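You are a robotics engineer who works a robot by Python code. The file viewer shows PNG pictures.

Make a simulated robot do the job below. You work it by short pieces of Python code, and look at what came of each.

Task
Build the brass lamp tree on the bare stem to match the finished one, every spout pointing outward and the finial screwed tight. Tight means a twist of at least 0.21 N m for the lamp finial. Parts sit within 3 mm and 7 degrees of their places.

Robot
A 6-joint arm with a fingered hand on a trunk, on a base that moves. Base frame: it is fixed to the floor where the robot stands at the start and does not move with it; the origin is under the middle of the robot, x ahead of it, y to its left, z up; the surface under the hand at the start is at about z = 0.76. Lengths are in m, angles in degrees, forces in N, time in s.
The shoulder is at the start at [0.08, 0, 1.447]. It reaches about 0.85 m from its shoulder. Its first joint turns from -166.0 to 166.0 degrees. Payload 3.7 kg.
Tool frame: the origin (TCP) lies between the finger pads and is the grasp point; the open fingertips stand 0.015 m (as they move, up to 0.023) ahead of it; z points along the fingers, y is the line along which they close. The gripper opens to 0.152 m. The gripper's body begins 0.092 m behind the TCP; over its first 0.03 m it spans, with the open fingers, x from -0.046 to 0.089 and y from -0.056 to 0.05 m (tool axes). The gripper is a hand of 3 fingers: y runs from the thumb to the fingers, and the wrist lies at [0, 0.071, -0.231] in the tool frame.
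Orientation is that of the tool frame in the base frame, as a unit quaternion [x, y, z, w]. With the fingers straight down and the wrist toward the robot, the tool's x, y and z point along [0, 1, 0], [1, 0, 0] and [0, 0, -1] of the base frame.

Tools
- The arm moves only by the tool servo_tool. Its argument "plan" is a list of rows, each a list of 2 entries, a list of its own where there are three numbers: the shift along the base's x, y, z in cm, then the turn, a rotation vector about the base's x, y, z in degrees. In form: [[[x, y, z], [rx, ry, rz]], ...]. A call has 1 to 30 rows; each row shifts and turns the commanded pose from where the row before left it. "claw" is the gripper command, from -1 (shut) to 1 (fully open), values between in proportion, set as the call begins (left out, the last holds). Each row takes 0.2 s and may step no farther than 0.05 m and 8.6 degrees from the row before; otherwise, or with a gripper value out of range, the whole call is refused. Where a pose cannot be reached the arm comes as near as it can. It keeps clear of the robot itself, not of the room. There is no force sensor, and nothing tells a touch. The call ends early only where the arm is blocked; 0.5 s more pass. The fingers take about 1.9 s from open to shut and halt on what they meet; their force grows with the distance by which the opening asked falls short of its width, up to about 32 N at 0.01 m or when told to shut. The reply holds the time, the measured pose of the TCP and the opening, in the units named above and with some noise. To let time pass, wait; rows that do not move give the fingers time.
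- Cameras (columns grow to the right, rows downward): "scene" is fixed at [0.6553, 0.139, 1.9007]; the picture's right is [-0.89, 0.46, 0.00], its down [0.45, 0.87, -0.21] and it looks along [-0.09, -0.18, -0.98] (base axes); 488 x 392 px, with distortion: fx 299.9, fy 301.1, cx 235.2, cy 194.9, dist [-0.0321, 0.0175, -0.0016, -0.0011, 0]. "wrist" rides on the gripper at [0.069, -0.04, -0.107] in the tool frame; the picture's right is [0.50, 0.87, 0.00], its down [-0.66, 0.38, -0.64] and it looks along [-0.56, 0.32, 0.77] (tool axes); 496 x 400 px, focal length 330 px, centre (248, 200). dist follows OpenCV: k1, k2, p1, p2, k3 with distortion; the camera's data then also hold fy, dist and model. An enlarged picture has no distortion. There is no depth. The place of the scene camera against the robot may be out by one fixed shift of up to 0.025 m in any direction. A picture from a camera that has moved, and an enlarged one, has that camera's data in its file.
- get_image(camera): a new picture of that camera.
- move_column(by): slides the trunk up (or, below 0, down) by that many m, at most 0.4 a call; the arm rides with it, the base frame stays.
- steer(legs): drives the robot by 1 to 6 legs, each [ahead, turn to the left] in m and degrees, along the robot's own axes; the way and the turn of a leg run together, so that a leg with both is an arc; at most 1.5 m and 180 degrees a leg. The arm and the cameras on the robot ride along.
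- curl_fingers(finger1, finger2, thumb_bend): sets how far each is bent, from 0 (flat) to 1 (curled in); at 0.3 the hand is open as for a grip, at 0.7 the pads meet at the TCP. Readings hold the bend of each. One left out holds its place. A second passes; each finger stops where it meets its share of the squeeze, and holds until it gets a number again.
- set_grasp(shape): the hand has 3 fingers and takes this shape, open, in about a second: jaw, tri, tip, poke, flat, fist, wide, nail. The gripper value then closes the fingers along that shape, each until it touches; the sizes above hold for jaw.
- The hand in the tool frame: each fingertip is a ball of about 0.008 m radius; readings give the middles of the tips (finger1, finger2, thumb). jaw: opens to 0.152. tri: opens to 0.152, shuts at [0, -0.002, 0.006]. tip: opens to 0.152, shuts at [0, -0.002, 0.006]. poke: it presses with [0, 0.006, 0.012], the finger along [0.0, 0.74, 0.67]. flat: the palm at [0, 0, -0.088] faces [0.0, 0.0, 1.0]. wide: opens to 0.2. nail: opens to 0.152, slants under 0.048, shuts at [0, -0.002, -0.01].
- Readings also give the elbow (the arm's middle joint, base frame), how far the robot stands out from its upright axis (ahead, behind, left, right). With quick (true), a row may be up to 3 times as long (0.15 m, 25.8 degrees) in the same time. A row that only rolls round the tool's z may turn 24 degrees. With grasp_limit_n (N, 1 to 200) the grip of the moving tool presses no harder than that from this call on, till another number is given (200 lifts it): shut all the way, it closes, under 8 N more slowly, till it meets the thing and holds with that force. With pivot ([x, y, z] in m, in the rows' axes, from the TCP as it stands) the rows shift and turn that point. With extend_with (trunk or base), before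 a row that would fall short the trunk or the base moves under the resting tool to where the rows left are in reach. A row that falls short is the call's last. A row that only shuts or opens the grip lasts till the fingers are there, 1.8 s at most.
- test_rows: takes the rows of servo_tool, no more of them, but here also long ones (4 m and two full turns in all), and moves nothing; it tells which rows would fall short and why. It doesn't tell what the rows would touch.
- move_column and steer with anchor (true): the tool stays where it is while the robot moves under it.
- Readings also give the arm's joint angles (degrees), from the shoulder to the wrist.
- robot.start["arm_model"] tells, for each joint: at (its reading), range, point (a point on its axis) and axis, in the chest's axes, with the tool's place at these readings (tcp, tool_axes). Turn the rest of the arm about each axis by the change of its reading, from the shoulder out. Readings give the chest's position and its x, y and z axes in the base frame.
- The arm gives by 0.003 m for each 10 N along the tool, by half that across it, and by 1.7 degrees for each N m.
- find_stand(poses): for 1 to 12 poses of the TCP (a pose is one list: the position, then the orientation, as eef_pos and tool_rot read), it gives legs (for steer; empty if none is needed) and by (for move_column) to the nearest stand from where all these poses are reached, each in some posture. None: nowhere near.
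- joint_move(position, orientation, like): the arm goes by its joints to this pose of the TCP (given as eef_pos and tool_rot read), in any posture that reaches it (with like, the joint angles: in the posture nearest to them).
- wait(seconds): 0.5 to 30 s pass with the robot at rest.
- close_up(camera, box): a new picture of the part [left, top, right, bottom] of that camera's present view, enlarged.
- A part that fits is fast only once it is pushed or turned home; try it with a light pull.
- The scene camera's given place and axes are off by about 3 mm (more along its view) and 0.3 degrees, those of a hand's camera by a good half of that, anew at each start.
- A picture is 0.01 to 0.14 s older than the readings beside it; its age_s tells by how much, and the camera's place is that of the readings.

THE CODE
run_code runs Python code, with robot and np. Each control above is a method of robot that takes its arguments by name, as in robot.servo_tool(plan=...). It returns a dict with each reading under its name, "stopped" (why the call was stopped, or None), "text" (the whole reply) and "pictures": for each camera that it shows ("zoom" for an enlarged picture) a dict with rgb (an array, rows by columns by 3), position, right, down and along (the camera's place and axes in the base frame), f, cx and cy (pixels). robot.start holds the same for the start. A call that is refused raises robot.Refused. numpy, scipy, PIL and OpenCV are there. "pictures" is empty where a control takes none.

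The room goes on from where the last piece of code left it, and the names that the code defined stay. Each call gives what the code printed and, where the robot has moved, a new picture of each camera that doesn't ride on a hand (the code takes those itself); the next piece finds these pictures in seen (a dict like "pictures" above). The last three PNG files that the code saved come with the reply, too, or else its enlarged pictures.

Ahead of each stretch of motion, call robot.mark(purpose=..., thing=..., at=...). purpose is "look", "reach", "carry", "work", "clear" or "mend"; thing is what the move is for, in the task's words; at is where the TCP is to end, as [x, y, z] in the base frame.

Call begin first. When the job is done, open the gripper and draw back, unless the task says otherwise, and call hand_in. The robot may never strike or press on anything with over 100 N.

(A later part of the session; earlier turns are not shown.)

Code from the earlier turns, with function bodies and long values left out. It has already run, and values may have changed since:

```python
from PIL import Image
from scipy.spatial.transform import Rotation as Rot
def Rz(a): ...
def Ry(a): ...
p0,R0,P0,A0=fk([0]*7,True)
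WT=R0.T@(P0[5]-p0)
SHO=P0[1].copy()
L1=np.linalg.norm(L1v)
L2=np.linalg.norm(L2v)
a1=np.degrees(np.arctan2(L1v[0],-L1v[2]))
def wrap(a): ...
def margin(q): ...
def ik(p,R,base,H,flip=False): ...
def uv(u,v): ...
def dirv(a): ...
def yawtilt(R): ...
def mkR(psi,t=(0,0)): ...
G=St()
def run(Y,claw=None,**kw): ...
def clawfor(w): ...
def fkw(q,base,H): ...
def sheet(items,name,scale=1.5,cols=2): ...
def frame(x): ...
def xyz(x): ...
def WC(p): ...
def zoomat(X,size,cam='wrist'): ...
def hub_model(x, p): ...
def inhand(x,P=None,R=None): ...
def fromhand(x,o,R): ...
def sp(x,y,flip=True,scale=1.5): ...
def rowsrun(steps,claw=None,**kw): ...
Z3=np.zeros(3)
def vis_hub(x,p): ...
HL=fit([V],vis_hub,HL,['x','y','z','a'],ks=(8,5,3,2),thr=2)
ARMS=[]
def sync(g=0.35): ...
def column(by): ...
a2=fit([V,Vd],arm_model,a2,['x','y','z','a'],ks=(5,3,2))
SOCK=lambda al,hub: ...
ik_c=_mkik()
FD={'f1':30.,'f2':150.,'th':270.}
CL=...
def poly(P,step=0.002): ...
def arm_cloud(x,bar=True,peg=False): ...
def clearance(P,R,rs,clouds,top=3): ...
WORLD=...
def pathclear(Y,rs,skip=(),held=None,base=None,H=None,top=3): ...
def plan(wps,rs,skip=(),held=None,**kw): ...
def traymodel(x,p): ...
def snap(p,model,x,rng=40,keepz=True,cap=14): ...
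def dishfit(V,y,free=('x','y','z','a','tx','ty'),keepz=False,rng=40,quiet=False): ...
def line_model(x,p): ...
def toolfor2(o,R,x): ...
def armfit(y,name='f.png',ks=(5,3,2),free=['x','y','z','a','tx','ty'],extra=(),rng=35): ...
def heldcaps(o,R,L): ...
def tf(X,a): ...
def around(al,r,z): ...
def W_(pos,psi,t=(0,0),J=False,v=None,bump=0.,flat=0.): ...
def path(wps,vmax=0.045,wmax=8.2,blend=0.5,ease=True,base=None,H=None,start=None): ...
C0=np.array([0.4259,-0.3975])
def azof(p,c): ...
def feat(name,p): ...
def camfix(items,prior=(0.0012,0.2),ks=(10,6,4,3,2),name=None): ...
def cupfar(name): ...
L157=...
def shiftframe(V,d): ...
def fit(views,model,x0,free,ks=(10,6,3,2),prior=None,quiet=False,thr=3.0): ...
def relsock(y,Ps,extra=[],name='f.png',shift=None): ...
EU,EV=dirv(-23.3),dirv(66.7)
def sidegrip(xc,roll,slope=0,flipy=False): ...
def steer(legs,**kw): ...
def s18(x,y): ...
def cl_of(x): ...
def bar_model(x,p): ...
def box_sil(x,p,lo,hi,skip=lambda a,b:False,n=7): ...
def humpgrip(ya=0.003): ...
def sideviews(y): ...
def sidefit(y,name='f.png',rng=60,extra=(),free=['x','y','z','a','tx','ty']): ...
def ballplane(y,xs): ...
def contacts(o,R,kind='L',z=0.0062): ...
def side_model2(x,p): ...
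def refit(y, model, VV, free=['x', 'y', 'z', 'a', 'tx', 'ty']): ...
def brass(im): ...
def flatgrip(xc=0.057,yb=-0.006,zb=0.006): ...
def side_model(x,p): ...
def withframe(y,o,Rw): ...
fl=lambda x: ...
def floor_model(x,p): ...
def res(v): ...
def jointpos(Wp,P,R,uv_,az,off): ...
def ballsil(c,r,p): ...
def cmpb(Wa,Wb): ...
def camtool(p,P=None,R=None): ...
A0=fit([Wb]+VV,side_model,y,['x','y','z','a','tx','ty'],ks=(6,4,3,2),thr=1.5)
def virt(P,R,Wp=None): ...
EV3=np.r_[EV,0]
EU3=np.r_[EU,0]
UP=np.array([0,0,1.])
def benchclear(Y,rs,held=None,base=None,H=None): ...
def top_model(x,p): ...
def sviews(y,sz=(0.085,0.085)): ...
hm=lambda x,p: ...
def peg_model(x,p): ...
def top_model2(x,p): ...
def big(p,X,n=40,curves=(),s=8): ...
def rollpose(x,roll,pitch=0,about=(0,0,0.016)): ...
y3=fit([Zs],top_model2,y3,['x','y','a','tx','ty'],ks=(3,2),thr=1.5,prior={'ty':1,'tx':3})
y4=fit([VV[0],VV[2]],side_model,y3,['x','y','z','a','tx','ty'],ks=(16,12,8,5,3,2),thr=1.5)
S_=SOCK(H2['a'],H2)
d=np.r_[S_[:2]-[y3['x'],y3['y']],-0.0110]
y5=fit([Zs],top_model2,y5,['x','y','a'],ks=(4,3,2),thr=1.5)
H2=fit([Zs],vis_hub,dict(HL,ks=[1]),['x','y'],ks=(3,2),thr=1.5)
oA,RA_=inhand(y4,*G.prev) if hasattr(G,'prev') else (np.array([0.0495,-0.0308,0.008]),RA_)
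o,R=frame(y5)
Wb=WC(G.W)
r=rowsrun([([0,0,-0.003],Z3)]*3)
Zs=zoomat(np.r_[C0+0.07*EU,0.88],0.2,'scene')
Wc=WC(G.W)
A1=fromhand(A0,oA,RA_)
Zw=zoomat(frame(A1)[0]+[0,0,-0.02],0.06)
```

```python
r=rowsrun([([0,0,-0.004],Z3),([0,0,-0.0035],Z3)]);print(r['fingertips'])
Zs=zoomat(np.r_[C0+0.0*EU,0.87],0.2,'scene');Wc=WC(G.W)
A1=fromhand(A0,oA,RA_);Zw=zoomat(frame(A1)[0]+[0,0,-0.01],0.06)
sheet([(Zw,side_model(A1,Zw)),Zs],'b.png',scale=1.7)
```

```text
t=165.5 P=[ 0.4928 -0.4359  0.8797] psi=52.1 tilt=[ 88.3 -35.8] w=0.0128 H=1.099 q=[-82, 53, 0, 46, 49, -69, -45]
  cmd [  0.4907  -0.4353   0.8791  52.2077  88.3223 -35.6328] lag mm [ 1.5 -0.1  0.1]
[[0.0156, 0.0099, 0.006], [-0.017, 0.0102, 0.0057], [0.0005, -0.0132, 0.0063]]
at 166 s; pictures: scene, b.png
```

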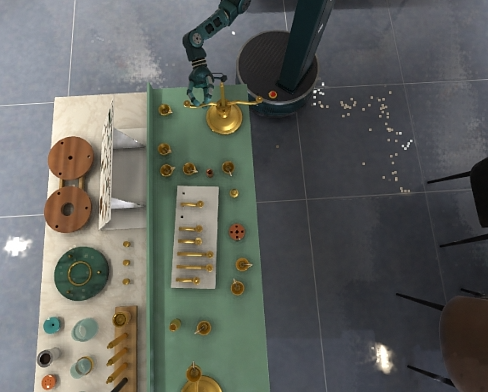

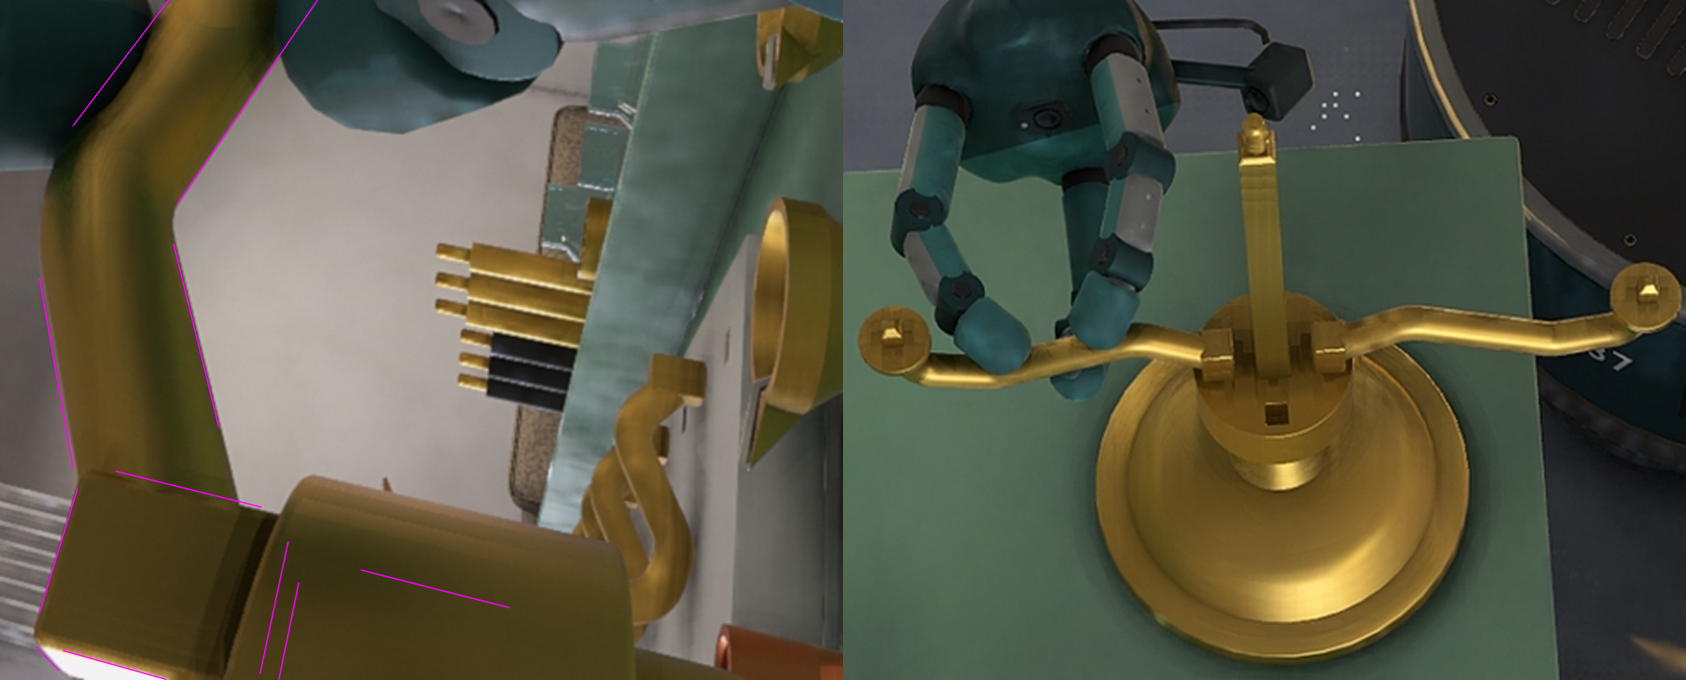

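```python
box=[190,0,330,113]
Za=WC(robot.close_up(camera='wrist',box=box)['pictures']['zoom'])
r=rowsrun([([0,0,-0.0018],Z3)]);print(r['fingertips'])
Zb=WC(robot.close_up(camera='wrist',box=box)['pictures']['zoom'])
sheet([Za,Zb],'b.png',scale=1.7)
```

```text
t=166.0 P=[ 0.493  -0.4361  0.8784] psi=52.1 tilt=[ 88.3 -35.7] w=0.0129 H=1.099 q=[-82, 53, 0, 45, 50, -69, -45]
  cmd [  0.4907  -0.4353   0.8773  52.2077  88.3223 -35.6328] lag mm [ 2.4 -0.5  1.1]
[[0.0168, 0.0097, 0.0071], [-0.017, 0.0102, 0.0057], [0.0005, -0.0132, 0.0063]]
at 166 s; pictures: scene, b.png
```

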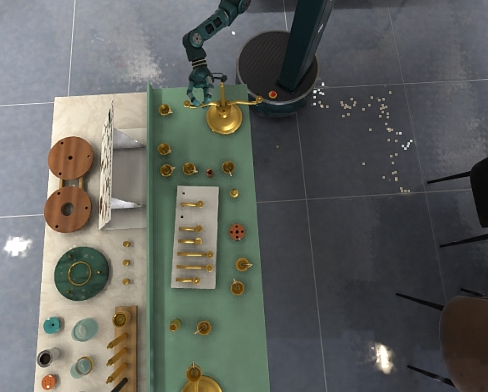

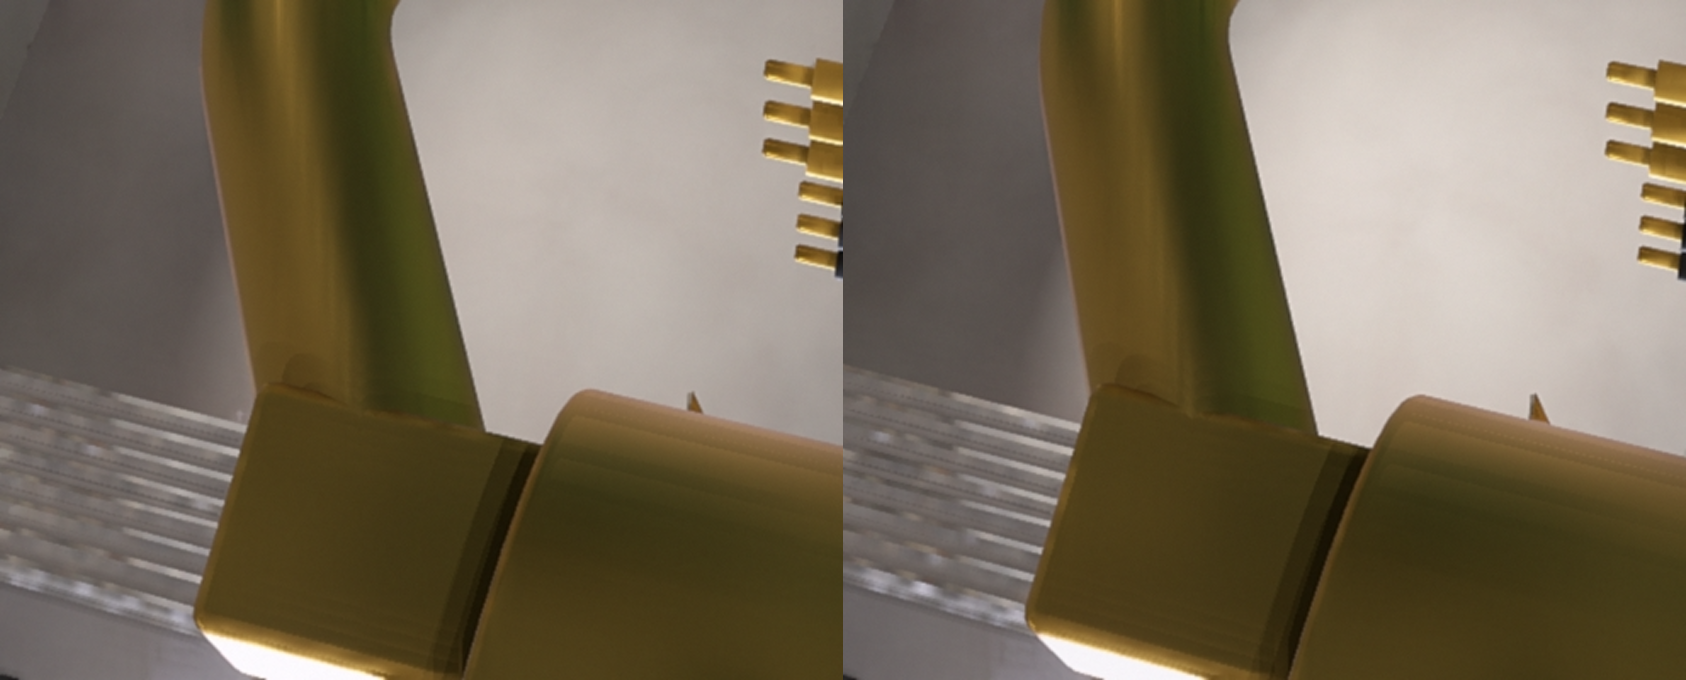

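```python
Wc=WC(G.W)
for nm,q,az,off in (('f1 dip r.018',(293,445),30,0.009),('f1 pip',(152,385),30,0.011),('th dip r.030',(580,441),270,0.009),('th pip',(762,403),270,0.011),('th dip r.013',(505,413),270,0.009),('th pip',(665,385),270,0.011)):
    print(nm,jointpos(Wc,G.P,G.R,sp(*q,True,1.7),az,off))
for r_ in (0.018,0.03,0.013): print(r_,0.028+(r_-0.011)*0.76,0.047+(r_-0.011)*0.43)
WORLD['L337']=arm_cloud(dict(L157,x=SOCK(-22.6,HL)[0],y=SOCK(-22.6,HL)[1],a=-22.2))
def fence(kind,xc,rf,sl=None,roll=0,opt=2,dz=0.001):
    c=poly(CL[kind],0.0005);hx=lambda x: np.interp(x,c[:,0],c[:,1]);sp_=rf*0.866;s0=18
    for _ in range(3):
        dx=sp_*np.cos(np.radians(s0));s0=np.degrees(np.arctan2(hx(xc-dx)-hx(xc+dx),2*dx))
    sl=s0 if sl is None else sl;hc=(hx(xc-dx)+hx(xc+dx))/4+hx(xc)/2
    t=np.array([np.cos(np.radians(sl)),0,-np.sin(np.radians(sl))]);z=np.array([-np.sin(np.radians(sl)),0,-np.cos(np.radians(sl))])
    x=t if opt==1 else -t;Rt=np.stack([x,np.cross(z,x),z],1)@Rot.from_rotvec([roll,0,0],degrees=True).as_matrix()
    yb=0.5*rf-0.0145      # 1 mm gap to the fence before the thumb pushes
    tcp=np.array([xc,0,hc])-Rt@[0,yb,0.0058-dz]
    return -Rt.T@tcp,Rt.T,yb,sl
def graspinfo(i,kind,xc,rf,sl=None,roll=0,opt=2,dz=0.001,gap=0.004):
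    o,R,yb,sl=fence(kind,xc,rf,sl,roll,opt,dz);p,ps,t=toolfor2(o,R,ARMS[i]);Rt=mkR(ps,t);rs=[rf,rf,-yb+0.0135+gap]
    cl={k:v for k,v in WORLD.items() if k!=f'arm{i}' and k not in graspinfo.skip};cl['own']=arm_cloud(ARMS[i],bar=False)
    tz=[round(((p+Rt@np.r_[r*dirv(a),0.006])[2]-0.008-0.7857)*1e3,1) for r,a in zip(rs,(30,150,270))]
    return dict(sl=round(sl,1),tray=tz,clear=clearance(p,Rt,rs,cl,3))
graspinfo.skip=()
for xc in (0.05,0.055): print(5,xc,graspinfo(5,'L',xc,0.017))
graspinfo.skip=('arm5',)
for xc in (0.044,0.047,0.05,0.055):
    for roll in (0,8,15,-8):
        print(6,xc,roll,graspinfo(6,'L',xc,0.016,roll=roll,gap=0.003))
```

```text
f1 dip r.018 (np.float64(0.0346), np.float64(-0.0099))
f1 pip (np.float64(0.0499), np.float64(-0.0433))
th dip r.030 (np.float64(0.0386), np.float64(-0.015))
th pip (np.float64(0.0576), np.float64(-0.0447))
th dip r.013 (np.float64(0.0237), np.float64(-0.0128))
th pip (np.float64(0.0462), np.float64(-0.0407))
0.018 0.03332 0.05001
0.03 0.04244 0.05517
0.013 0.02952 0.04786
5 0.05 {'sl': np.float64(18.0), 'tray': [np.float64(10.9), np.float64(0.9), np.float64(5.9)], 'clear': [(2.4, 'f2m', 'arm4'), (4.6, 'f2d', 'arm4'), (8.1, 'thd', 'arm6')]}
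5 0.055 {'sl': np.float64(18.0), 'tray': [np.float64(9.1), np.float64(-0.9), np.float64(4.1)], 'clear': [(5.6, 'f2m', 'arm4'), (6.0, 'f2m', 'own'), (7.8, 'f2d', 'arm4')]}
6 0.044 0 {'sl': np.float64(18.0), 'tray': [np.float64(12.7), np.float64(3.3), np.float64(8.0)], 'clear': [(1.1, 'thm', 'arm7'), (3.3, 'thd', 'arm7'), (10.7, 'thp', 'arm7')]}
6 0.044 8 {'sl': np.float64(18.0), 'tray': [np.float64(10.9), np.float64(1.4), np.float64(10.2)], 'clear': [(4.4, 'thm', 'arm7'), (6.3, 'thd', 'arm7'), (16.5, 'thp', 'arm7')]}
6 0.044 15 {'sl': np.float64(18.0), 'tray': [np.float64(9.3), np.float64(-0.2), np.float64(12.1)], 'clear': [(7.9, 'thm', 'arm7'), (9.1, 'thd', 'arm7'), (15.6, 'f1d', 'own')]}
6 0.044 -8 {'sl': np.float64(18.0), 'tray': [np.float64(14.7), np.float64(5.2), np.float64(5.9)], 'clear': [(-1.7, 'thm', 'arm7'), (1.1, 'thd', 'arm7'), (6.4, 'thp', 'arm7')]}
6 0.047 0 {'sl': np.float64(18.0), 'tray': [np.float64(11.7), np.float64(2.2), np.float64(7.0)], 'clear': [(-1.4, 'thm', 'arm7'), (0.8, 'thd', 'arm7'), (8.9, 'thp', 'arm7')]}
6 0.047 8 {'sl': np.float64(18.0), 'tray': [np.float64(9.8), np.float64(0.3), np.float64(9.1)], 'clear': [(2.4, 'thm', 'arm7'), (4.3, 'thd', 'arm7'), (15.0, 'thp', 'arm7')]}
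6 0.047 15 {'sl': np.float64(18.0), 'tray': [np.float64(8.2), np.float64(-1.3), np.float64(11.0)], 'clear': [(5.9, 'thm', 'arm7'), (7.1, 'thd', 'arm7'), (18.2, 'f1d', 'own')]}
6 0.047 -8 {'sl': np.float64(18.0), 'tray': [np.float64(13.6), np.float64(4.1), np.float64(4.8)], 'clear': [(-4.4, 'thm', 'arm7'), (-1.4, 'thd', 'arm7'), (4.3, 'thp', 'arm7')]}
6 0.05 0 {'sl': np.float64(18.0), 'tray': [np.float64(10.6), np.float64(1.2), np.float64(5.9)], 'clear': [(-3.5, 'thm', 'arm7'), (-1.3, 'thd', 'arm7'), (7.4, 'thp', 'arm7')]}
6 0.05 8 {'sl': np.float64(18.0), 'tray': [np.float64(8.7), np.float64(-0.7), np.float64(8.0)], 'clear': [(0.3, 'thm', 'arm7'), (2.2, 'thd', 'arm7'), (13.3, 'f2m', 'own')]}
6 0.05 15 {'sl': np.float64(18.0), 'tray': [np.float64(7.1), np.float64(-2.3), np.float64(9.9)], 'clear': [(4.3, 'thm', 'arm7'), (5.3, 'thd', 'arm7'), (16.7, 'f2m', 'own')]}
6 0.05 -8 {'sl': np.float64(18.0), 'tray': [np.float64(12.5), np.float64(3.1), np.float64(3.7)], 'clear': [(-6.8, 'thm', 'arm7'), (-3.9, 'thd', 'arm7'), (2.5, 'thp', 'arm7')]}
6 0.055 0 {'sl': np.float64(18.0), 'tray': [np.float64(8.8), np.float64(-0.6), np.float64(4.1)], 'clear': [(-6.8, 'thm', 'arm7'), (-4.6, 'thd', 'arm7'), (5.7, 'thp', 'arm7')]}
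6 0.055 8 {'sl': np.float64(18.0), 'tray': [np.float64(6.9), np.float64(-2.5), np.float64(6.3)], 'clear': [(-2.3, 'thm', 'arm7'), (-0.4, 'thd', 'arm7'), (10.4, 'f2m', 'own')]}
6 0.055 15 {'sl': np.float64(18.0), 'tray': [np.float64(5.3), np.float64(-4.1), np.float64(8.1)], 'clear': [(1.9, 'thm', 'arm7'), (3.0, 'thd', 'arm7'), (14.1, 'f2m', 'own')]}
6 0.055 -8 {'sl': np.float64(18.0), 'tray': [np.float64(10.7), np.float64(1.3), np.float64(1.9)], 'clear': [(-10.4, 'thm', 'arm7'), (-7.1, 'thd', 'arm7'), (0.3, 'thp', 'arm7')]}
at 166 s; pictures: none, as the robot has not moved
```

```python
def hand_caps(rs):
    C=[]
    for (nm,a),r in zip(FD.items(),np.broadcast_to(rs,3)):
        e=np.r_[dirv(a),0];z=np.array([0,0,1.])
        T=r*e+0.006*z;J1=(0.0255+(r-0.011)*0.85)*e-0.0135*z;J2=(0.046+(r-0.011)*0.55)*e-0.044*z;J3=0.035*e-0.1*z
        C+=[(nm+'t',T,T+1e-4*z,0.0083),(nm+'d',T+0.3*(J1-T),J1,0.0100),(nm+'m',J1,J2,0.0110),(nm+'p',J2,J3,0.0145)]
    C+=[('palm',np.array([0,0,-0.135]),np.array([0,0.03,-0.18]),0.05),('cam',np.array([0.0693,-0.04,-0.112]),np.array([0.075,-0.043,-0.121]),0.022),('brk',np.array([0.03,-0.017,-0.14]),np.array([0.07,-0.04,-0.12]),0.012),('wrist',np.array([0,0.03,-0.18]),np.array([0,0.071,-0.231]),0.06)]
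    return C
graspinfo.skip=()
print(graspinfo(5,'L',0.052,0.017))
graspinfo.skip=('arm5',)
for xc,roll,sl in ((0.047,8,None),(0.046,6,None),(0.048,6,14),(0.045,8,None)): print(xc,roll,sl,graspinfo(6,'L',xc,0.016,sl=sl,roll=roll,gap=0.003))
def armat(al,hub,L=0.1142,dz=0): S=SOCK(al,hub);return dict(A0,x=S[0],y=S[1],z=S[2]+dz,a=al,tx=0,ty=0,L=L)
g5=fence('L',0.052,0.017);g6=fence('L',0.047,0.016,roll=8)
tasks={'pick5':[toolfor2(*g5[:2],ARMS[5]),toolfor2(*g5[:2],dict(ARMS[5],z=0.85))],'pick6':[toolfor2(*g6[:2],ARMS[6]),toolfor2(*g6[:2],dict(ARMS[6],z=0.85))]}
for nm,g in (('5',g5),('6',g6)):
    for al in (67.4,247.4): tasks[f'{nm}@{al:.0f}']=[toolfor2(*g[:2],armat(al,HL)),toolfor2(*g[:2],armat(al,HL,dz=0.05))]
def standmap(tasks,hd,ub,vs,Hs=(1.2,1.3,1.4,1.47)):
    print('heading',hd,'u',ub,'   v:',' '.join(f'{v:9.2f}' for v in vs))
    for k,P in tasks.items():
        row=[]
        for v in vs:
            b=(*uv(ub,v),hd);m=[min(margin(ik(p,mkR(ps,t),b,H)) for p,ps,t in P) for H in Hs];i=int(np.argmax(m));row.append(f'{m[i]:4.0f}@{Hs[i]:.2f}' if m[i]>0 else '        -')
        print(f'{k:22s}',' '.join(row))
vs=np.arange(-0.6,0.51,0.1)
for hd in (-113.3,66.7,-23.3): standmap(tasks,hd,0.158,vs)
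```

```text
{'sl': np.float64(18.0), 'tray': [np.float64(10.2), np.float64(0.1), np.float64(5.2)], 'clear': [(4.7, 'f2m', 'arm4'), (6.1, 'f2d', 'arm4'), (7.1, 'thm', 'arm6')]}
0.047 8 None {'sl': np.float64(18.0), 'tray': [np.float64(9.8), np.float64(0.3), np.float64(9.1)], 'clear': [(2.5, 'thm', 'arm7'), (3.5, 'thd', 'arm7'), (11.4, 'thp', 'arm7')]}
0.046 6 None {'sl': np.float64(18.0), 'tray': [np.float64(10.6), np.float64(1.2), np.float64(8.9)], 'clear': [(2.3, 'thm', 'arm7'), (3.4, 'thd', 'arm7'), (10.4, 'thp', 'arm7')]}
0.048 6 14 {'sl': 14, 'tray': [np.float64(8.9), np.float64(1.3), np.float64(8.2)], 'clear': [(1.9, 'thm', 'arm7'), (3.0, 'thd', 'arm7'), (11.2, 'thp', 'arm7')]}
0.045 8 None {'sl': np.float64(18.0), 'tray': [np.float64(10.5), np.float64(1.1), np.float64(9.8)], 'clear': [(3.8, 'thm', 'arm7'), (4.8, 'thd', 'arm7'), (12.5, 'thp', 'arm7')]}
heading -113.3 u 0.158    v:     -0.60     -0.50     -0.40     -0.30     -0.20     -0.10     -0.00      0.10      0.20      0.30      0.40      0.50
pick5                          -         -         -         -         -         -   14@1.20   35@1.20   39@1.30   30@1.30   31@1.40   18@1.40
pick6                          -         -         -         -         -         -         -   43@1.20   41@1.30   35@1.30   26@1.30   19@1.30
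5@67                           -         -   20@1.30   28@1.47   24@1.47   10@1.47         -   14@1.30   30@1.47   45@1.47   40@1.40   35@1.20
5@247                          -         -         -         -         -         -         -         -         -         -         -         -
6@67                           -   12@1.20   18@1.30   25@1.40   27@1.47   12@1.47    2@1.20   18@1.47   39@1.47   50@1.47   42@1.40   36@1.20
6@247                          -         -         -         -         -         -         -         -         -         -         -         -
heading 66.7 u 0.158    v:     -0.60     -0.50     -0.40     -0.30     -0.20     -0.10     -0.00      0.10      0.20      0.30      0.40      0.50
pick5                          -         -         -         -         -   40@1.20   43@1.30   34@1.30   31@1.40   25@1.40   15@1.30   14@1.30
pick6                          -         -         -         -         -   30@1.20   36@1.20   39@1.30   30@1.30   22@1.30   16@1.30    3@1.20
5@67                     21@1.30   31@1.40   29@1.47   16@1.47         -    8@1.30   23@1.47   37@1.47   27@1.30   20@1.20         -         -
5@247                          -         -         -         -         -         -         -         -         -         -         -         -
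6@67                     26@1.30   34@1.40   32@1.47   19@1.47    2@1.20   10@1.30   31@1.47   33@1.40   23@1.30   16@1.20         -         -
6@247                          -         -         -         -         -         -         -         -         -         -         -         -
heading -23.3 u 0.158    v:     -0.60     -0.50     -0.40     -0.30     -0.20     -0.10     -0.00      0.10      0.20      0.30      0.40      0.50
pick5                          -         -         -         -         -   37@1.20   44@1.30   47@1.40   43@1.40   35@1.47   27@1.47   19@1.40
pick6                          -         -         -         -         -   35@1.20   46@1.30   42@1.30   48@1.40   36@1.40   26@1.40   18@1.40
5@67                     13@1.20   26@1.40   31@1.47   30@1.47   18@1.47         -   12@1.40   34@1.47   50@1.47   45@1.47   33@1.30         -
5@247                     3@1.47         -         -         -         -         -         -         -         -         -         -         -
6@67                     15@1.20   27@1.40   34@1.47   34@1.47   22@1.47    0@1.47   19@1.47   40@1.47   53@1.47   44@1.47   35@1.30    5@1.20
6@247                          -         -         -         -         -         -         -         -         -         -         -         -
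at 166 s; pictures: none, as the robot has not moved
```

```python
for roll in (8,0,-10,-20):
    g=fence('L',0.05,0.017,roll=roll);P=[toolfor2(*g[:2],armat(247.4,HL)),toolfor2(*g[:2],armat(247.4,HL,dz=0.04))]
    print('roll',roll,P[0])
    for ub in (0.158,0.25,0.35,0.45):
        row=[]
        for v in np.arange(-0.9,0.31,0.1):
            if ub>0.16 and v>-0.62: row.append('');continue
            best=(-99,)
            for hd in (-113.3,-68,-23.3,22,66.7):
                for H in (1.2,1.3,1.4,1.47):
                    for fl_ in (False,True):
                        b=(*uv(ub,v),hd);m=min(margin(ik(p,mkR(ps,t),b,H,fl_)) for p,ps,t in P)
                        if m>best[0]: best=(m,hd,H,fl_)
            row.append(f'{v:.1f}:{best[0]:.0f}/{best[1]:.0f}/{best[2]}{"F" if best[3] else ""}' if best[0]>0 else '')
        print(' ',ub,[x for x in row if x])
```

```text
roll 8 (array([ 0.4045, -0.4661,  0.8807]), np.float64(-21.329414168709782), array([19.6528,  0.6285]))
  0.158 []
  0.25 ['-0.7:6/22/1.47']
  0.35 ['-0.9:6/22/1.3', '-0.8:9/-23/1.4', '-0.7:13/-23/1.47']
  0.45 ['-0.9:15/-23/1.2', '-0.8:22/22/1.47', '-0.7:24/-68/1.47']
roll 0 (array([ 0.4039, -0.4661,  0.8815]), np.float64(-22.599999999999987), array([16.6371, -6.9254]))
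  0.158 ['-0.7:1/22/1.4', '-0.6:5/-23/1.47', '-0.5:1/-68/1.47']
  0.25 ['-0.9:7/22/1.2', '-0.8:11/22/1.4', '-0.7:15/-23/1.47']
  0.35 ['-0.9:13/-23/1.2', '-0.8:21/22/1.47', '-0.7:18/-68/1.47']
  0.45 ['-0.9:23/67/1.4', '-0.8:25/22/1.47', '-0.7:27/-68/1.47']
roll -10 (array([ 0.4029, -0.466 ,  0.8825]), np.float64(-24.18965177762467), array([ 12.5591, -16.2388]))
  0.158 ['-0.8:10/-23/1.3', '-0.7:16/22/1.47', '-0.6:11/-68/1.47', '-0.5:4/-68/1.47', '-0.4:1/-113/1.47']
  0.25 ['-0.9:12/22/1.3', '-0.8:19/-23/1.4', '-0.7:19/-23/1.47']
  0.35 ['-0.9:13/-23/1.2', '-0.8:25/22/1.47', '-0.7:27/-68/1.47']
  0.45 ['-0.9:30/22/1.4', '-0.8:31/-23/1.47', '-0.7:31/-68/1.47']
roll -20 (array([ 0.4018, -0.4658,  0.8832]), np.float64(-25.803197463054524), array([  8.1372, -25.3999]))
  0.158 ['-0.9:12/22/1.2', '-0.8:21/22/1.4', '-0.7:27/-23/1.47', '-0.6:21/-68/1.47', '-0.5:16/-113/1.47', '-0.4:6/-113/1.47', '-0.0:0/-113/1.47']
  0.25 ['-0.9:18/22/1.3', '-0.8:30/22/1.47', '-0.7:24/-23/1.47']
  0.35 ['-0.9:28/67/1.4', '-0.8:30/22/1.47', '-0.7:32/-68/1.47']
  0.45 ['-0.9:33/22/1.4', '-0.8:34/-23/1.47', '-0.7:34/-68/1.47']
at 166 s; pictures: none, as the robot has not moved
```

```python
print(L1,L2,a1,a2,SHO,WT)
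def ik_b(p,R,base,H,flip=False):
    Rb=Rz(base[2]);p=Rb.T@(np.array(p)-np.array([base[0],base[1],H]));R=Rb.T@R
    W=p+R@WT-SHO; q1=wrap(-np.degrees(np.arctan2(W[1],W[0]))+180); rho=-np.hypot(W[0],W[1]); d=np.hypot(rho,W[2])
    if d>=L1+L2-1e-6 or d<0.15: return None
    be=np.degrees(np.arctan2(rho,-W[2]))
    g1=np.degrees(np.arccos((L1**2+d*d-L2**2)/(2*L1*d)));g2=np.degrees(np.arccos((L2**2+d*d-L1**2)/(2*L2*d)))
    q2=be-g1-a1; q4=be+g2-a2-q2
    M=(Rz(-q1)@Ry(-(q2+q4))).T@R@R0.T
    b=np.degrees(np.arccos(np.clip(M[2,2],-1,1)));a=np.degrees(np.arctan2(M[1,2],M[0,2]));c=np.degrees(np.arctan2(M[2,1],-M[2,0]))
    q5,q6,q7=-a,-b,-c
    if flip: q5,q6,q7=wrap(q5+180),-q6,wrap(q7+180)
    return np.array([q1,q2,0,q4,q5,q6,q7])
g=fence('L',0.05,0.017,roll=0);P=[toolfor2(*g[:2],armat(247.4,HL)),toolfor2(*g[:2],armat(247.4,HL,dz=0.04))]
for v in (-0.7,-0.6,-0.5,-0.3,-0.1,0,0.1):
    for hd in (-23.3,-113.3):
        b=(*uv(0.158,v),hd);q=ik(P[0][0],mkR(*P[0][1:]),b,1.47);q2=ik_b(P[0][0],mkR(*P[0][1:]),b,1.47)
        print(v,hd,None if q is None else q.round(0),None if q2 is None else q2.round(0))
poses=[[*map(float,p),*map(float,Rot.from_matrix(mkR(ps,t)).as_quat())] for p,ps,t in P]
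print(robot.find_stand(poses=poses)['text'])
```

```text
0.3431476212943928 0.2640659318264752 5.858984607474192 {'L': 0.115, 'hd': 0.033, 'Rd': 0.0127, 'hp': 0.0425, 'wp': 0.0031, 'hw': 0.012, 'hh': 0.0155, 'id': 0, 'x': np.float64(0.712006946220592), 'y': np.float64(-0.1740732793139084), 'z': np.float64(0.78708330055694), 'a': np.float64(151.86743919604555)} [0.0799 0.0001 0.0001] [-0.      0.0707 -0.2306]
-0.7 -23.3 None None
-0.7 -113.3 None None
Traceback (most recent call last):
  File "code149", line 17, in <module>
    b=(*uv(0.158,v),hd);q=ik(P[0][0],mkR(*P[0][1:]),b,1.47);q2=ik_b(P[0][0],mkR(*P[0][1:]),b,1.47)
                                                               ~~~~^^^^^^^^^^^^^^^^^^^^^^^^^^^^^^^
  File "code149", line 8, in ik_b
    q2=be-g1-a1; q4=be+g2-a2-q2
                    ~~~~~^~~
TypeError: unsupported operand type(s) for -: 'float' and 'dict'
at 166 s; pictures: none, as the robot has not moved
```

```python
KC=dict(zip(ik_c.__code__.co_freevars,[c.cell_contents for c in ik_c.__closure__]));print({k:v for k,v in KC.items() if np.ndim(v)==0})
def ik_b(p,R,base,H,flip=False):
    L1,L2,a1,a2,SHO,WT,R0=[KC.get(k,globals().get(k)) for k in 'L1 L2 a1 a2 SHO WT R0'.split()]
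    Rb=Rz(base[2]);p=Rb.T@(np.array(p)-np.array([base[0],base[1],H]));R=Rb.T@R
    W=p+R@WT-SHO; q1=wrap(-np.degrees(np.arctan2(W[1],W[0]))+180); rho=-np.hypot(W[0],W[1]); d=np.hypot(rho,W[2])
    if d>=L1+L2-1e-6 or d<0.15: return None
    be=np.degrees(np.arctan2(rho,-W[2]))
    g1=np.degrees(np.arccos((L1**2+d*d-L2**2)/(2*L1*d)));g2=np.degrees(np.arccos((L2**2+d*d-L1**2)/(2*L2*d)))
    q2=be-g1-a1; q4=be+g2-a2-q2
    M=(Rz(-q1)@Ry(-(q2+q4))).T@R@R0.T
    b=np.degrees(np.arccos(np.clip(M[2,2],-1,1)));a=np.degrees(np.arctan2(M[1,2],M[0,2]));c=np.degrees(np.arctan2(M[2,1],-M[2,0]))
    q5,q6,q7=-a,-b,-c
    if flip: q5,q6,q7=wrap(q5+180),-q6,wrap(q7+180)
    return np.array([q1,q2,0,q4,q5,q6,q7])
for v in (-0.7,-0.6,-0.5,-0.3,-0.1,0,0.1):
    for hd in (-23.3,-113.3):
        b=(*uv(0.158,v),hd);q=ik(P[0][0],mkR(*P[0][1:]),b,1.47);q2=ik_b(P[0][0],mkR(*P[0][1:]),b,1.47)
        print(v,hd,None if q is None else q.round(0),None if q2 is None else q2.round(0))
poses=[[*map(float,p),*map(float,Rot.from_matrix(mkR(ps,t)).as_quat())] for p,ps,t in P]
print(robot.find_stand(poses=poses)['text'])
```

```text
{'L1': np.float64(0.3431476212943928), 'L2': np.float64(0.2640659318264752), 'a1': np.float64(5.858984607474192), 'a2': np.float64(-7.621198267185961)}
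-0.7 -23.3 None None
-0.7 -113.3 None None
-0.6 -23.3 [-34.  36.   0.  35.  34. -99.  24.] [ 146.  -67.    0.   35. -143.  -66.    1.]
-0.6 -113.3 None None
-0.5 -23.3 [ -22.   23.    0.   59.   30. -114.   20.] [ 158.  -74.    0.   59. -146.  -55.  -15.]
-0.5 -113.3 None None
-0.3 -23.3 [   6.   17.    0.   69.   12. -128.   -9.] [-174.  -76.    0.   69. -168.  -50.  -25.]
-0.3 -113.3 [ -95.   37.    0.   33.   18. -110.   -2.] [  85.  -66.    0.   33. -163.  -74.  -13.]
-0.1 -23.3 [  32.   32.    0.   43.   -9. -118.  -40.] [-148.  -70.    0.   43.  171.  -69.  -33.]
-0.1 -113.3 None None
0 -23.3 None None
0 -113.3 None None
0.1 -23.3 None None
0.1 -113.3 None None
legs: [[0.0, 56.3], [0.2704, 0.0], [0.0, -56.3]]
by: 0.2
at 166 s; pictures: scene
```

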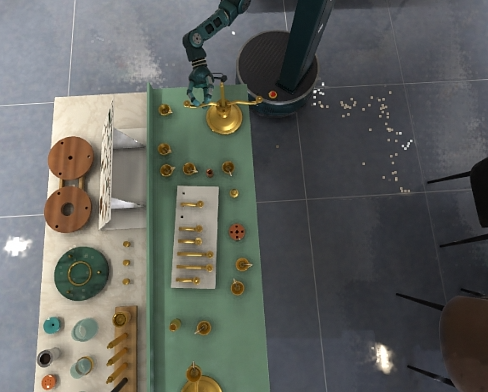

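```python
fmt=lambda d: f"sl {d['sl']} tray {[float(x) for x in d['tray']]} {d['clear']}"
graspinfo.skip=()
print('6 first',fmt(graspinfo(6,'L',0.046,0.016,roll=7,gap=0.003)))
for roll in (-8,-15,-20): print('5 first',roll,fmt(graspinfo(5,'L',0.052,0.017,roll=roll,gap=0.003)))
graspinfo.skip=('arm6',)
for roll in (-15,-20,-25): print('5 second',roll,fmt(graspinfo(5,'L',0.054,0.017,roll=roll,gap=0.003)))
graspinfo.skip=('arm5','arm6')
for i in (1,):
  for xc in (0.028,0.031,0.034):
    for rf in (0.011,0.014):
      for sl in (None,15):
        for roll in (0,-12): print(i,xc,rf,roll,fmt(graspinfo(i,'S',xc,rf,sl=sl,roll=roll,gap=0.003)))
for i,sk in ((3,()),(4,()),(3,('arm4',)),(4,('arm3',))):
    graspinfo.skip=('arm5','arm6')+sk;print(i,sk,fmt(graspinfo(i,'S',0.031,0.013,gap=0.003)))
```

```text
6 first sl 18.0 tray [10.4, 0.9, 9.2] [(-0.2, 'f2p', 'arm5'), (2.7, 'f2m', 'arm5'), (2.7, 'thm', 'arm7')]
5 first -8 sl 18.0 tray [12.1, 2.1, 3.0] [(3.1, 'thm', 'arm6'), (4.1, 'thd', 'arm6'), (5.6, 'f2m', 'own')]
5 first -15 sl 18.0 tray [13.7, 3.7, 1.2] [(-0.7, 'thm', 'arm6'), (0.4, 'thd', 'arm6'), (3.4, 'f2m', 'own')]
5 first -20 sl 18.0 tray [14.9, 4.9, -0.1] [(-3.7, 'thm', 'arm6'), (-1.7, 'thd', 'arm6'), (1.5, 'f2p', 'own')]
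5 second -15 sl 18.0 tray [13.0, 3.0, 0.5] [(1.8, 'f2m', 'own'), (3.4, 'f2p', 'own'), (9.4, 'f2d', 'own')]
5 second -20 sl 18.0 tray [14.2, 4.2, -0.8] [(0.7, 'f2m', 'own'), (0.7, 'f2p', 'own'), (7.5, 'thp', 'arm7')]
5 second -25 sl 18.0 tray [15.3, 5.3, -2.0] [(-1.3, 'f2p', 'own'), (-0.3, 'f2m', 'own'), (3.6, 'thp', 'arm7')]
1 0.028 0.011 0 sl 26.9 tray [12.1, 2.9, 7.5] [(1.7, 'f2m', 'own'), (5.3, 'f2d', 'own'), (9.3, 'f1t', 'own')]
1 0.028 0.011 -12 sl 26.9 tray [14.7, 5.6, 4.5] [(-5.0, 'f2m', 'own'), (-0.5, 'f2d', 'own'), (6.7, 'f2p', 'own')]
1 0.028 0.011 0 sl 15 tray [10.2, 4.6, 7.4] [(2.3, 'f2m', 'own'), (4.3, 'f2d', 'own'), (8.3, 'f1t', 'own')]
1 0.028 0.011 -12 sl 15 tray [13.1, 7.6, 4.1] [(-1.8, 'f2m', 'own'), (-0.0, 'f2d', 'own'), (9.9, 'f1t', 'own')]
1 0.028 0.014 0 sl 23.8 tray [12.2, 1.8, 7.0] [(1.1, 'f2m', 'own'), (4.3, 'f2d', 'own'), (7.4, 'f1t', 'own')]
1 0.028 0.014 -12 sl 23.8 tray [15.0, 4.5, 3.9] [(-5.4, 'f2m', 'own'), (-1.5, 'f2d', 'own'), (7.6, 'f2p', 'own')]
1 0.028 0.014 0 sl 15 tray [10.4, 3.4, 6.9] [(1.2, 'f2m', 'own'), (3.1, 'f2d', 'own'), (6.5, 'f1t', 'own')]
1 0.028 0.014 -12 sl 15 tray [13.3, 6.3, 3.7] [(-3.4, 'f2m', 'own'), (-1.5, 'f2d', 'own'), (8.1, 'f1t', 'own')]
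1 0.031 0.011 0 sl 29.3 tray [10.9, 1.0, 5.9] [(2.3, 'f2m', 'own'), (5.7, 'f2d', 'own'), (11.1, 'f2p', 'own')]
1 0.031 0.011 -12 sl 29.3 tray [13.5, 3.6, 3.0] [(-5.0, 'f2m', 'own'), (-0.2, 'f2d', 'own'), (6.7, 'f2p', 'own')]
1 0.031 0.011 0 sl 15 tray [8.6, 3.1, 5.8] [(1.1, 'f2m', 'own'), (3.0, 'f2d', 'own'), (10.3, 'f1t', 'own')]
1 0.031 0.011 -12 sl 15 tray [11.5, 6.0, 2.5] [(-3.6, 'f2m', 'own'), (-1.9, 'f2d', 'own'), (11.7, 'f1t', 'own')]
1 0.031 0.014 0 sl 28.1 tray [11.8, -0.3, 5.7] [(2.0, 'f2m', 'own'), (5.5, 'f2d', 'own'), (9.8, 'f1t', 'own')]
1 0.031 0.014 -12 sl 28.1 tray [14.4, 2.3, 2.8] [(-5.0, 'f2m', 'own'), (-0.3, 'f2d', 'own'), (6.8, 'f2p', 'own')]
1 0.031 0.014 0 sl 15 tray [9.1, 2.1, 5.6] [(0.2, 'f2m', 'own'), (2.2, 'f2d', 'own'), (8.4, 'f1t', 'own')]
1 0.031 0.014 -12 sl 15 tray [12.1, 5.0, 2.4] [(-4.8, 'f2m', 'own'), (-3.1, 'f2d', 'own'), (9.9, 'f1t', 'own')]
1 0.034 0.011 0 sl 29.9 tray [9.2, -0.8, 4.2] [(3.2, 'f2m', 'own'), (6.2, 'f2d', 'own'), (12.5, 'f2p', 'own')]
1 0.034 0.011 -12 sl 29.9 tray [11.8, 1.7, 1.3] [(-3.8, 'f2m', 'own'), (0.5, 'f2d', 'own'), (7.9, 'f2p', 'own')]
1 0.034 0.011 0 sl 15 tray [6.8, 1.3, 4.0] [(0.4, 'f2m', 'own'), (2.5, 'f2d', 'own'), (11.9, 'f1d', 'own')]
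1 0.034 0.011 -12 sl 15 tray [9.7, 4.2, 0.8] [(-5.1, 'f2m', 'own'), (-3.1, 'f2d', 'own'), (12.7, 'f2p', 'own')]
1 0.034 0.014 0 sl 29.6 tray [10.5, -2.1, 4.2] [(3.5, 'f2m', 'own'), (6.4, 'f2d', 'own'), (11.9, 'f1t', 'own')]
1 0.034 0.014 -12 sl 29.6 tray [13.1, 0.5, 1.3] [(-3.4, 'f2m', 'own'), (0.9, 'f2d', 'own'), (8.2, 'f2p', 'own')]
1 0.034 0.014 0 sl 15 tray [7.6, 0.6, 4.1] [(-0.1, 'f2m', 'own'), (1.8, 'f2d', 'own'), (10.4, 'f1d', 'own')]
1 0.034 0.014 -12 sl 15 tray [10.5, 3.5, 0.8] [(-5.9, 'f2m', 'own'), (-3.8, 'f2d', 'own'), (11.8, 'f1d', 'own')]
3 () sl 28.5 tray [11.5, 0.1, 5.8] [(2.1, 'f2m', 'own'), (5.1, 'thp', 'arm4'), (5.5, 'f2d', 'own')]
4 () sl 28.5 tray [11.5, 0.1, 5.8] [(-3.5, 'f2m', 'arm3'), (-0.7, 'f2p', 'arm3'), (2.1, 'f2m', 'own')]
3 ('arm4',) sl 28.5 tray [11.5, 0.1, 5.8] [(2.1, 'f2m', 'own'), (5.5, 'f2d', 'own'), (10.3, 'f1t', 'own')]
4 ('arm3',) sl 28.5 tray [11.5, 0.1, 5.8] [(2.1, 'f2m', 'own'), (5.5, 'f2d', 'own'), (10.3, 'f1t', 'own')]
at 166 s; pictures: none, as the robot has not moved
```

```python
for roll in (-10,-15):
    g=fence('L',0.053,0.017,roll=roll);P=[toolfor2(*g[:2],armat(247.4,HL)),toolfor2(*g[:2],armat(247.4,HL,dz=0.035))]
    for ub,hd in ((0.165,-113.3),(0.165,-90),(0.165,-68),(0.165,-23.3),(0.22,-68)):
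        standmap({f'roll{roll}':P},hd,ub,np.arange(-0.75,-0.29,0.05),Hs=(1.35,1.4,1.44,1.475))
g=fence('L',0.053,0.017,roll=-10)
P=[toolfor2(*g[:2],ARMS[5]),toolfor2(*g[:2],dict(ARMS[5],z=0.86))]
standmap({'pick5':P},-113.3,0.165,np.arange(-0.05,0.4,0.05),Hs=(1.2,1.25,1.3,1.35,1.4,1.475))
for H in (1.25,1.3,1.35,1.4): print(H,[None if ik(p,mkR(ps,t),(*uv(0.165,0.15),-113.3),H) is None else ik(p,mkR(ps,t),(*uv(0.165,0.15),-113.3),H).round(0) for p,ps,t in P])
```

```text
heading -113.3 u 0.165    v:     -0.75     -0.70     -0.65     -0.60     -0.55     -0.50     -0.45     -0.40     -0.35     -0.30
roll-10                        -         -         -    5@1.35    8@1.44   11@1.48    7@1.48    2@1.48         -         -
heading -90 u 0.165    v:     -0.75     -0.70     -0.65     -0.60     -0.55     -0.50     -0.45     -0.40     -0.35     -0.30
roll-10                        -         -    9@1.35    9@1.40   15@1.48    9@1.48    4@1.48         -         -         -
heading -68 u 0.165    v:     -0.75     -0.70     -0.65     -0.60     -0.55     -0.50     -0.45     -0.40     -0.35     -0.30
roll-10                        -   13@1.35   12@1.40   15@1.48   12@1.48    6@1.48    0@1.48         -         -         -
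heading -23.3 u 0.165    v:     -0.75     -0.70     -0.65     -0.60     -0.55     -0.50     -0.45     -0.40     -0.35     -0.30
roll-10                  13@1.40   17@1.44   16@1.48   10@1.48    4@1.48         -         -         -         -         -
heading -68 u 0.22    v:     -0.75     -0.70     -0.65     -0.60     -0.55     -0.50     -0.45     -0.40     -0.35     -0.30
roll-10                  11@1.35   17@1.40   18@1.48   16@1.48    9@1.48    4@1.48         -         -         -         -
heading -113.3 u 0.165    v:     -0.75     -0.70     -0.65     -0.60     -0.55     -0.50     -0.45     -0.40     -0.35     -0.30
roll-15                        -         -   14@1.35   15@1.40   15@1.44   15@1.48    9@1.48    4@1.48    0@1.48         -
heading -90 u 0.165    v:     -0.75     -0.70     -0.65     -0.60     -0.55     -0.50     -0.45     -0.40     -0.35     -0.30
roll-15                        -         -   17@1.40   18@1.44   18@1.48   12@1.48    6@1.48    2@1.48         -         -
heading -68 u 0.165    v:     -0.75     -0.70     -0.65     -0.60     -0.55     -0.50     -0.45     -0.40     -0.35     -0.30
roll-15                        -   13@1.35   21@1.44   21@1.48   14@1.48    8@1.48    4@1.48         -         -         -
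heading -23.3 u 0.165    v:     -0.75     -0.70     -0.65     -0.60     -0.55     -0.50     -0.45     -0.40     -0.35     -0.30
roll-15                  19@1.40   18@1.44   18@1.48   12@1.48    7@1.48    2@1.48         -         -         -         -
heading -68 u 0.22    v:     -0.75     -0.70     -0.65     -0.60     -0.55     -0.50     -0.45     -0.40     -0.35     -0.30
roll-15                  19@1.35   19@1.44   25@1.48   18@1.48   13@1.48    8@1.48    3@1.48         -         -         -
heading -113.3 u 0.165    v:     -0.05      0.00      0.05      0.10      0.15      0.20      0.25      0.30      0.35
pick5                          -         -   28@1.20   36@1.25   38@1.30   35@1.30   40@1.35   36@1.35   37@1.40
1.25 [array([-120.,   39.,    0.,   63.,   15.,  -70.,  119.]), array([-120.,   42.,    0.,   73.,   14.,  -83.,  122.])]
1.3 [array([-120.,   40.,    0.,   52.,   16.,  -59.,  115.]), array([-120.,   40.,    0.,   67.,   14.,  -75.,  120.])]
1.35 [array([-120.,   44.,    0.,   32.,   20.,  -45.,  109.]), array([-120.,   39.,    0.,   58.,   15.,  -65.,  117.])]
1.4 [None, array([-120.,   41.,    0.,   44.,   17.,  -53.,  113.])]
at 166 s; pictures: none, as the robot has not moved
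```

```python
g6=fence('L',0.046,0.016,roll=6);g5=fence('L',0.053,0.017,roll=-15)
graspinfo.skip=();print(fmt(graspinfo(6,'L',0.046,0.016,roll=6,gap=0.003)))
tk={'pick6':[toolfor2(*g6[:2],ARMS[6]),toolfor2(*g6[:2],dict(ARMS[6],z=0.88))],'6@67':[toolfor2(*g6[:2],armat(67.4,HL)),toolfor2(*g6[:2],armat(67.4,HL,dz=0.06))],'pick5':[toolfor2(*g5[:2],ARMS[5]),toolfor2(*g5[:2],dict(ARMS[5],z=0.88))]}
for v in (0.2,0.25,0.3,0.35):
    print(v,{H:[round(min(margin(ik(p,mkR(ps,t),(*uv(0.155,v),-113.3),H)) for p,ps,t in P)) for P in tk.values()] for H in (1.28,1.31,1.34,1.37,1.4)})
b=(*uv(0.155,0.3),-113.3)
for k,P in tk.items(): print(k,[(p.round(3),round(ps),t.round(0),ik(p,mkR(ps,t),b,1.34).round(0)) for p,ps,t in P])
print(G.base,np.array(G.base[:2])@EU,np.array(G.base[:2])@EV)
```

```text
sl 18.0 tray [10.6, 1.2, 8.9] [(0.3, 'f2p', 'arm5'), (2.3, 'thm', 'arm7'), (3.3, 'f2m', 'arm5')]
0.2 {1.28: [38, 22, 29], 1.31: [37, 28, 34], 1.34: [25, 29, 27], 1.37: [-99, 30, 7], 1.4: [-99, 32, -99]}
0.25 {1.28: [33, 23, 25], 1.31: [37, 29, 30], 1.34: [35, 35, 35], 1.37: [22, 37, 28], 1.4: [-99, 38, 5]}
0.3 {1.28: [28, 26, 21], 1.31: [33, 31, 26], 1.34: [37, 36, 31], 1.37: [30, 42, 37], 1.4: [9, 45, 24]}
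0.35 {1.28: [24, 29, 18], 1.31: [28, 34, 23], 1.34: [32, 38, 28], 1.37: [33, 44, 34], 1.4: [17, 49, 31]}
pick6 [(array([0.796, 0.085, 0.806]), -117, array([ -4., -20.]), array([-100.,   31.,    0.,   55.,   45.,  -63.,   84.])), (array([0.796, 0.085, 0.9  ]), -117, array([ -4., -20.]), array([-100.,   31.,    0.,   76.,   40.,  -78.,   99.]))]
6@67 [(array([ 0.445, -0.332,  0.882]), 158, array([-19.,   1.]), array([-46.,  20.,   0.,  92.,  23., -68., 127.])), (array([ 0.445, -0.332,  0.942]), 158, array([-19.,   1.]), array([-46.,  23.,   0., 100.,  21., -79., 132.]))]
pick5 [(array([0.768, 0.05 , 0.805]), -121, array([-23., -10.]), array([-106.,   31.,    0.,   60.,   18.,  -65.,  102.])), (array([0.768, 0.05 , 0.9  ]), -121, array([-23., -10.]), array([-106.,   32.,    0.,   79.,   17.,  -84.,  108.]))]
(-0.1326, -0.8041, np.float64(-60.040502156041796)) 0.19627214844478677 -0.7909720688778256
at 166 s; pictures: none, as the robot has not moved
```

```python
BT=(*uv(0.155,0.26),-113.3);HT=1.335
p6,ps6,t6=toolfor2(*g6[:2],ARMS[6])
qd=ik(p6+[0,0,0.32],mkR(ps6,t6),BT,HT);print(qd)
qd[0]=-62;pd,Rd_=fkw(qd,G.base,G.H);psd,td=yawtilt(Rd_);print(pd,pd[:2]@EU,pd[:2]@EV,psd,td)
c0=G.cmd.copy()
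wps=[W_(c0[:3]+UP*0.003-EV3*0.004,c0[3],c0[4:],v=0.004),W_(c0[:3]+UP*0.004-EV3*0.07,c0[3],c0[4:],v=0.03),W_(pd,psd,td,J=True)]
Y,ok,c=plan(wps,[0.023]*3,skip=('L337',),blend=0.6);benchclear(Y,[0.023]*3);print(Y.round(3));pathclear(Y[3:],[0.023]*3)
```

```text
[-105.1985   51.227     0.       91.1732   37.7762 -103.4234  123.6826]
[ 0.4837 -0.7905  0.8903] 0.7569166158147989 -0.5347046257324815 -106.88261231020671 [ -0.2807 -20.7699]
rows 25 min margin 11.6 end margin 11.6 max joint step 8.7 max tilt 95.2
  clear mm [(27.6, 'hubL', 'thm', 1), (37.5, 'stem', 'f1m', 1), (92.6, 'wall', 'f2t', 14)]
  bench (0.048, 'thp', 0)
[[   0.491   -0.435    0.877   52.208   88.322  -35.633]
 [   0.49    -0.437    0.878   52.208   88.322  -35.633]
 [   0.489   -0.44     0.879   52.208   88.322  -35.633]
 [   0.487   -0.444    0.88    52.208   88.322  -35.633]
 [   0.478   -0.464    0.881   52.171   88.306  -35.657]
 [   0.47    -0.491    0.882   50.514   87.526  -36.752]
 [   0.481   -0.513    0.886   40.224   82.292  -43.229]
 [   0.495   -0.528    0.889   29.414   76.026  -49.283]
 [   0.509   -0.543    0.891   19.01    69.235  -54.142]
 [   0.521   -0.56     0.892    9.033   62.138  -57.771]
 [   0.531   -0.577    0.892   -0.521   54.944  -60.205]
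 [   0.54    -0.594    0.892   -9.67    47.83   -61.513]
 [   0.546   -0.612    0.891  -18.441   40.941  -61.785]
 [   0.551   -0.631    0.89   -26.864   34.393  -61.127]
 [   0.553   -0.649    0.888  -34.973   28.278  -59.646]
 [   0.553   -0.667    0.887  -42.802   22.665  -57.451]
 [   0.552   -0.685    0.886  -50.386   17.608  -54.649]
 [   0.548   -0.702    0.884  -57.755   13.145  -51.341]
 [   0.543   -0.718    0.884  -64.94     9.303  -47.625]
 [   0.536   -0.733    0.883  -71.968    6.099  -43.593]
 [   0.528   -0.747    0.883  -78.864    3.543  -39.334]
 [   0.519   -0.76     0.884  -85.653    1.638  -34.932]
 [   0.508   -0.771    0.885  -92.354    0.381  -30.468]
 [   0.497   -0.781    0.887  -98.986   -0.24   -26.018]
 [   0.488   -0.787    0.889 -104.255   -0.323  -22.509]
 [   0.484   -0.79     0.89  -106.883   -0.281  -20.77 ]]
  clear mm [(12.8, 'L337', 'tht', 1), (31.6, 'hubL', 'thd', 1), (44.4, 'stem', 'f1d', 1)]
at 166 s; pictures: none, as the robot has not moved
```

```python
qd=ik(p6+[0,0,0.295],mkR(ps6,t6),BT,HT);qd[0]=-66;pd,Rd_=fkw(qd,G.base,G.H);psd,td=yawtilt(Rd_)
robot.mark(purpose='clear',thing='long arm',at=[float(x) for x in pd])
wps=[W_(c0[:3]+UP*0.002-EV3*0.001,c0[3],c0[4:],v=0.002),W_(c0[:3]+UP*0.003-EV3*0.07,c0[3],c0[4:],v=0.03),W_(pd,psd,td,J=True)]
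Y,ok,c=plan(wps,[0.023]*3,skip=('L337',),blend=0.5);assert benchclear(Y,[0.023]*3)>0.04 and ok
r=run(Y,claw=clawfor(0.031));sync();print(r['fingertips'],'reach' in r['text'])
robot.mark(purpose='reach',thing='long arm',at=[float(x) for x in p6])
r=column(HT-G.H)
Zs=zoomat(np.r_[C0,0.87],0.34,'scene')
L337=fit([Zs],top_model,armat(-22.6,HL),['x','y','a'],ks=(5,3,2),thr=1.5);La=fit([Zs],top_model,armat(157.4,HL),['x','y','a'],ks=(5,3,2),thr=1.5)
print(SOCK(-22.6,HL),SOCK(157.4,HL))
sheet([(Zs,top_model(L337,Zs)+top_model(La,Zs))],'a.png',scale=2.2,cols=1)
```

```text
rows 25 min margin 14.1 end margin 14.1 max joint step 10.6 max tilt 95.2
  clear mm [(27.5, 'hubL', 'thm', 1), (37.3, 'stem', 'f1m', 1), (90.9, 'wall', 'f2t', 15)]
  bench (0.048, 'thp', 0)
t=171.5 P=[ 0.4777 -0.7515  0.866 ] psi=-102.9 tilt=[  1.2 -20.5] w=0.0304 H=1.099 q=[-66, 49, 0, 90, 38, -101, 122]
  lag mm/deg [ 2.1 -0.9  0.6] [-0.    0.07  0.29]
[[0.0212, 0.0118, -0.0096], [-0.0215, 0.0125, -0.0098], [-0.0002, -0.024, -0.0107]] False
t=175.0 P=[ 0.4776 -0.751   1.1014] psi=-102.9 tilt=[  1.3 -20.6] w=0.0304 H=1.335 q=[-66, 49, 0, 90, 38, -101, 121]
  lag mm/deg [ 0.7  0.2 -0. ] [0.08 0.09 0.02]
{'x': 0.4456, 'y': -0.4065, 'a': -21.4027} ['144/236']
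{'x': 0.4064, 'y': -0.3901, 'a': 156.7231} ['107/236']
[ 0.4446 -0.4053  0.8603] [ 0.4072 -0.3897  0.8603]
at 175 s; pictures: scene, a.png
```

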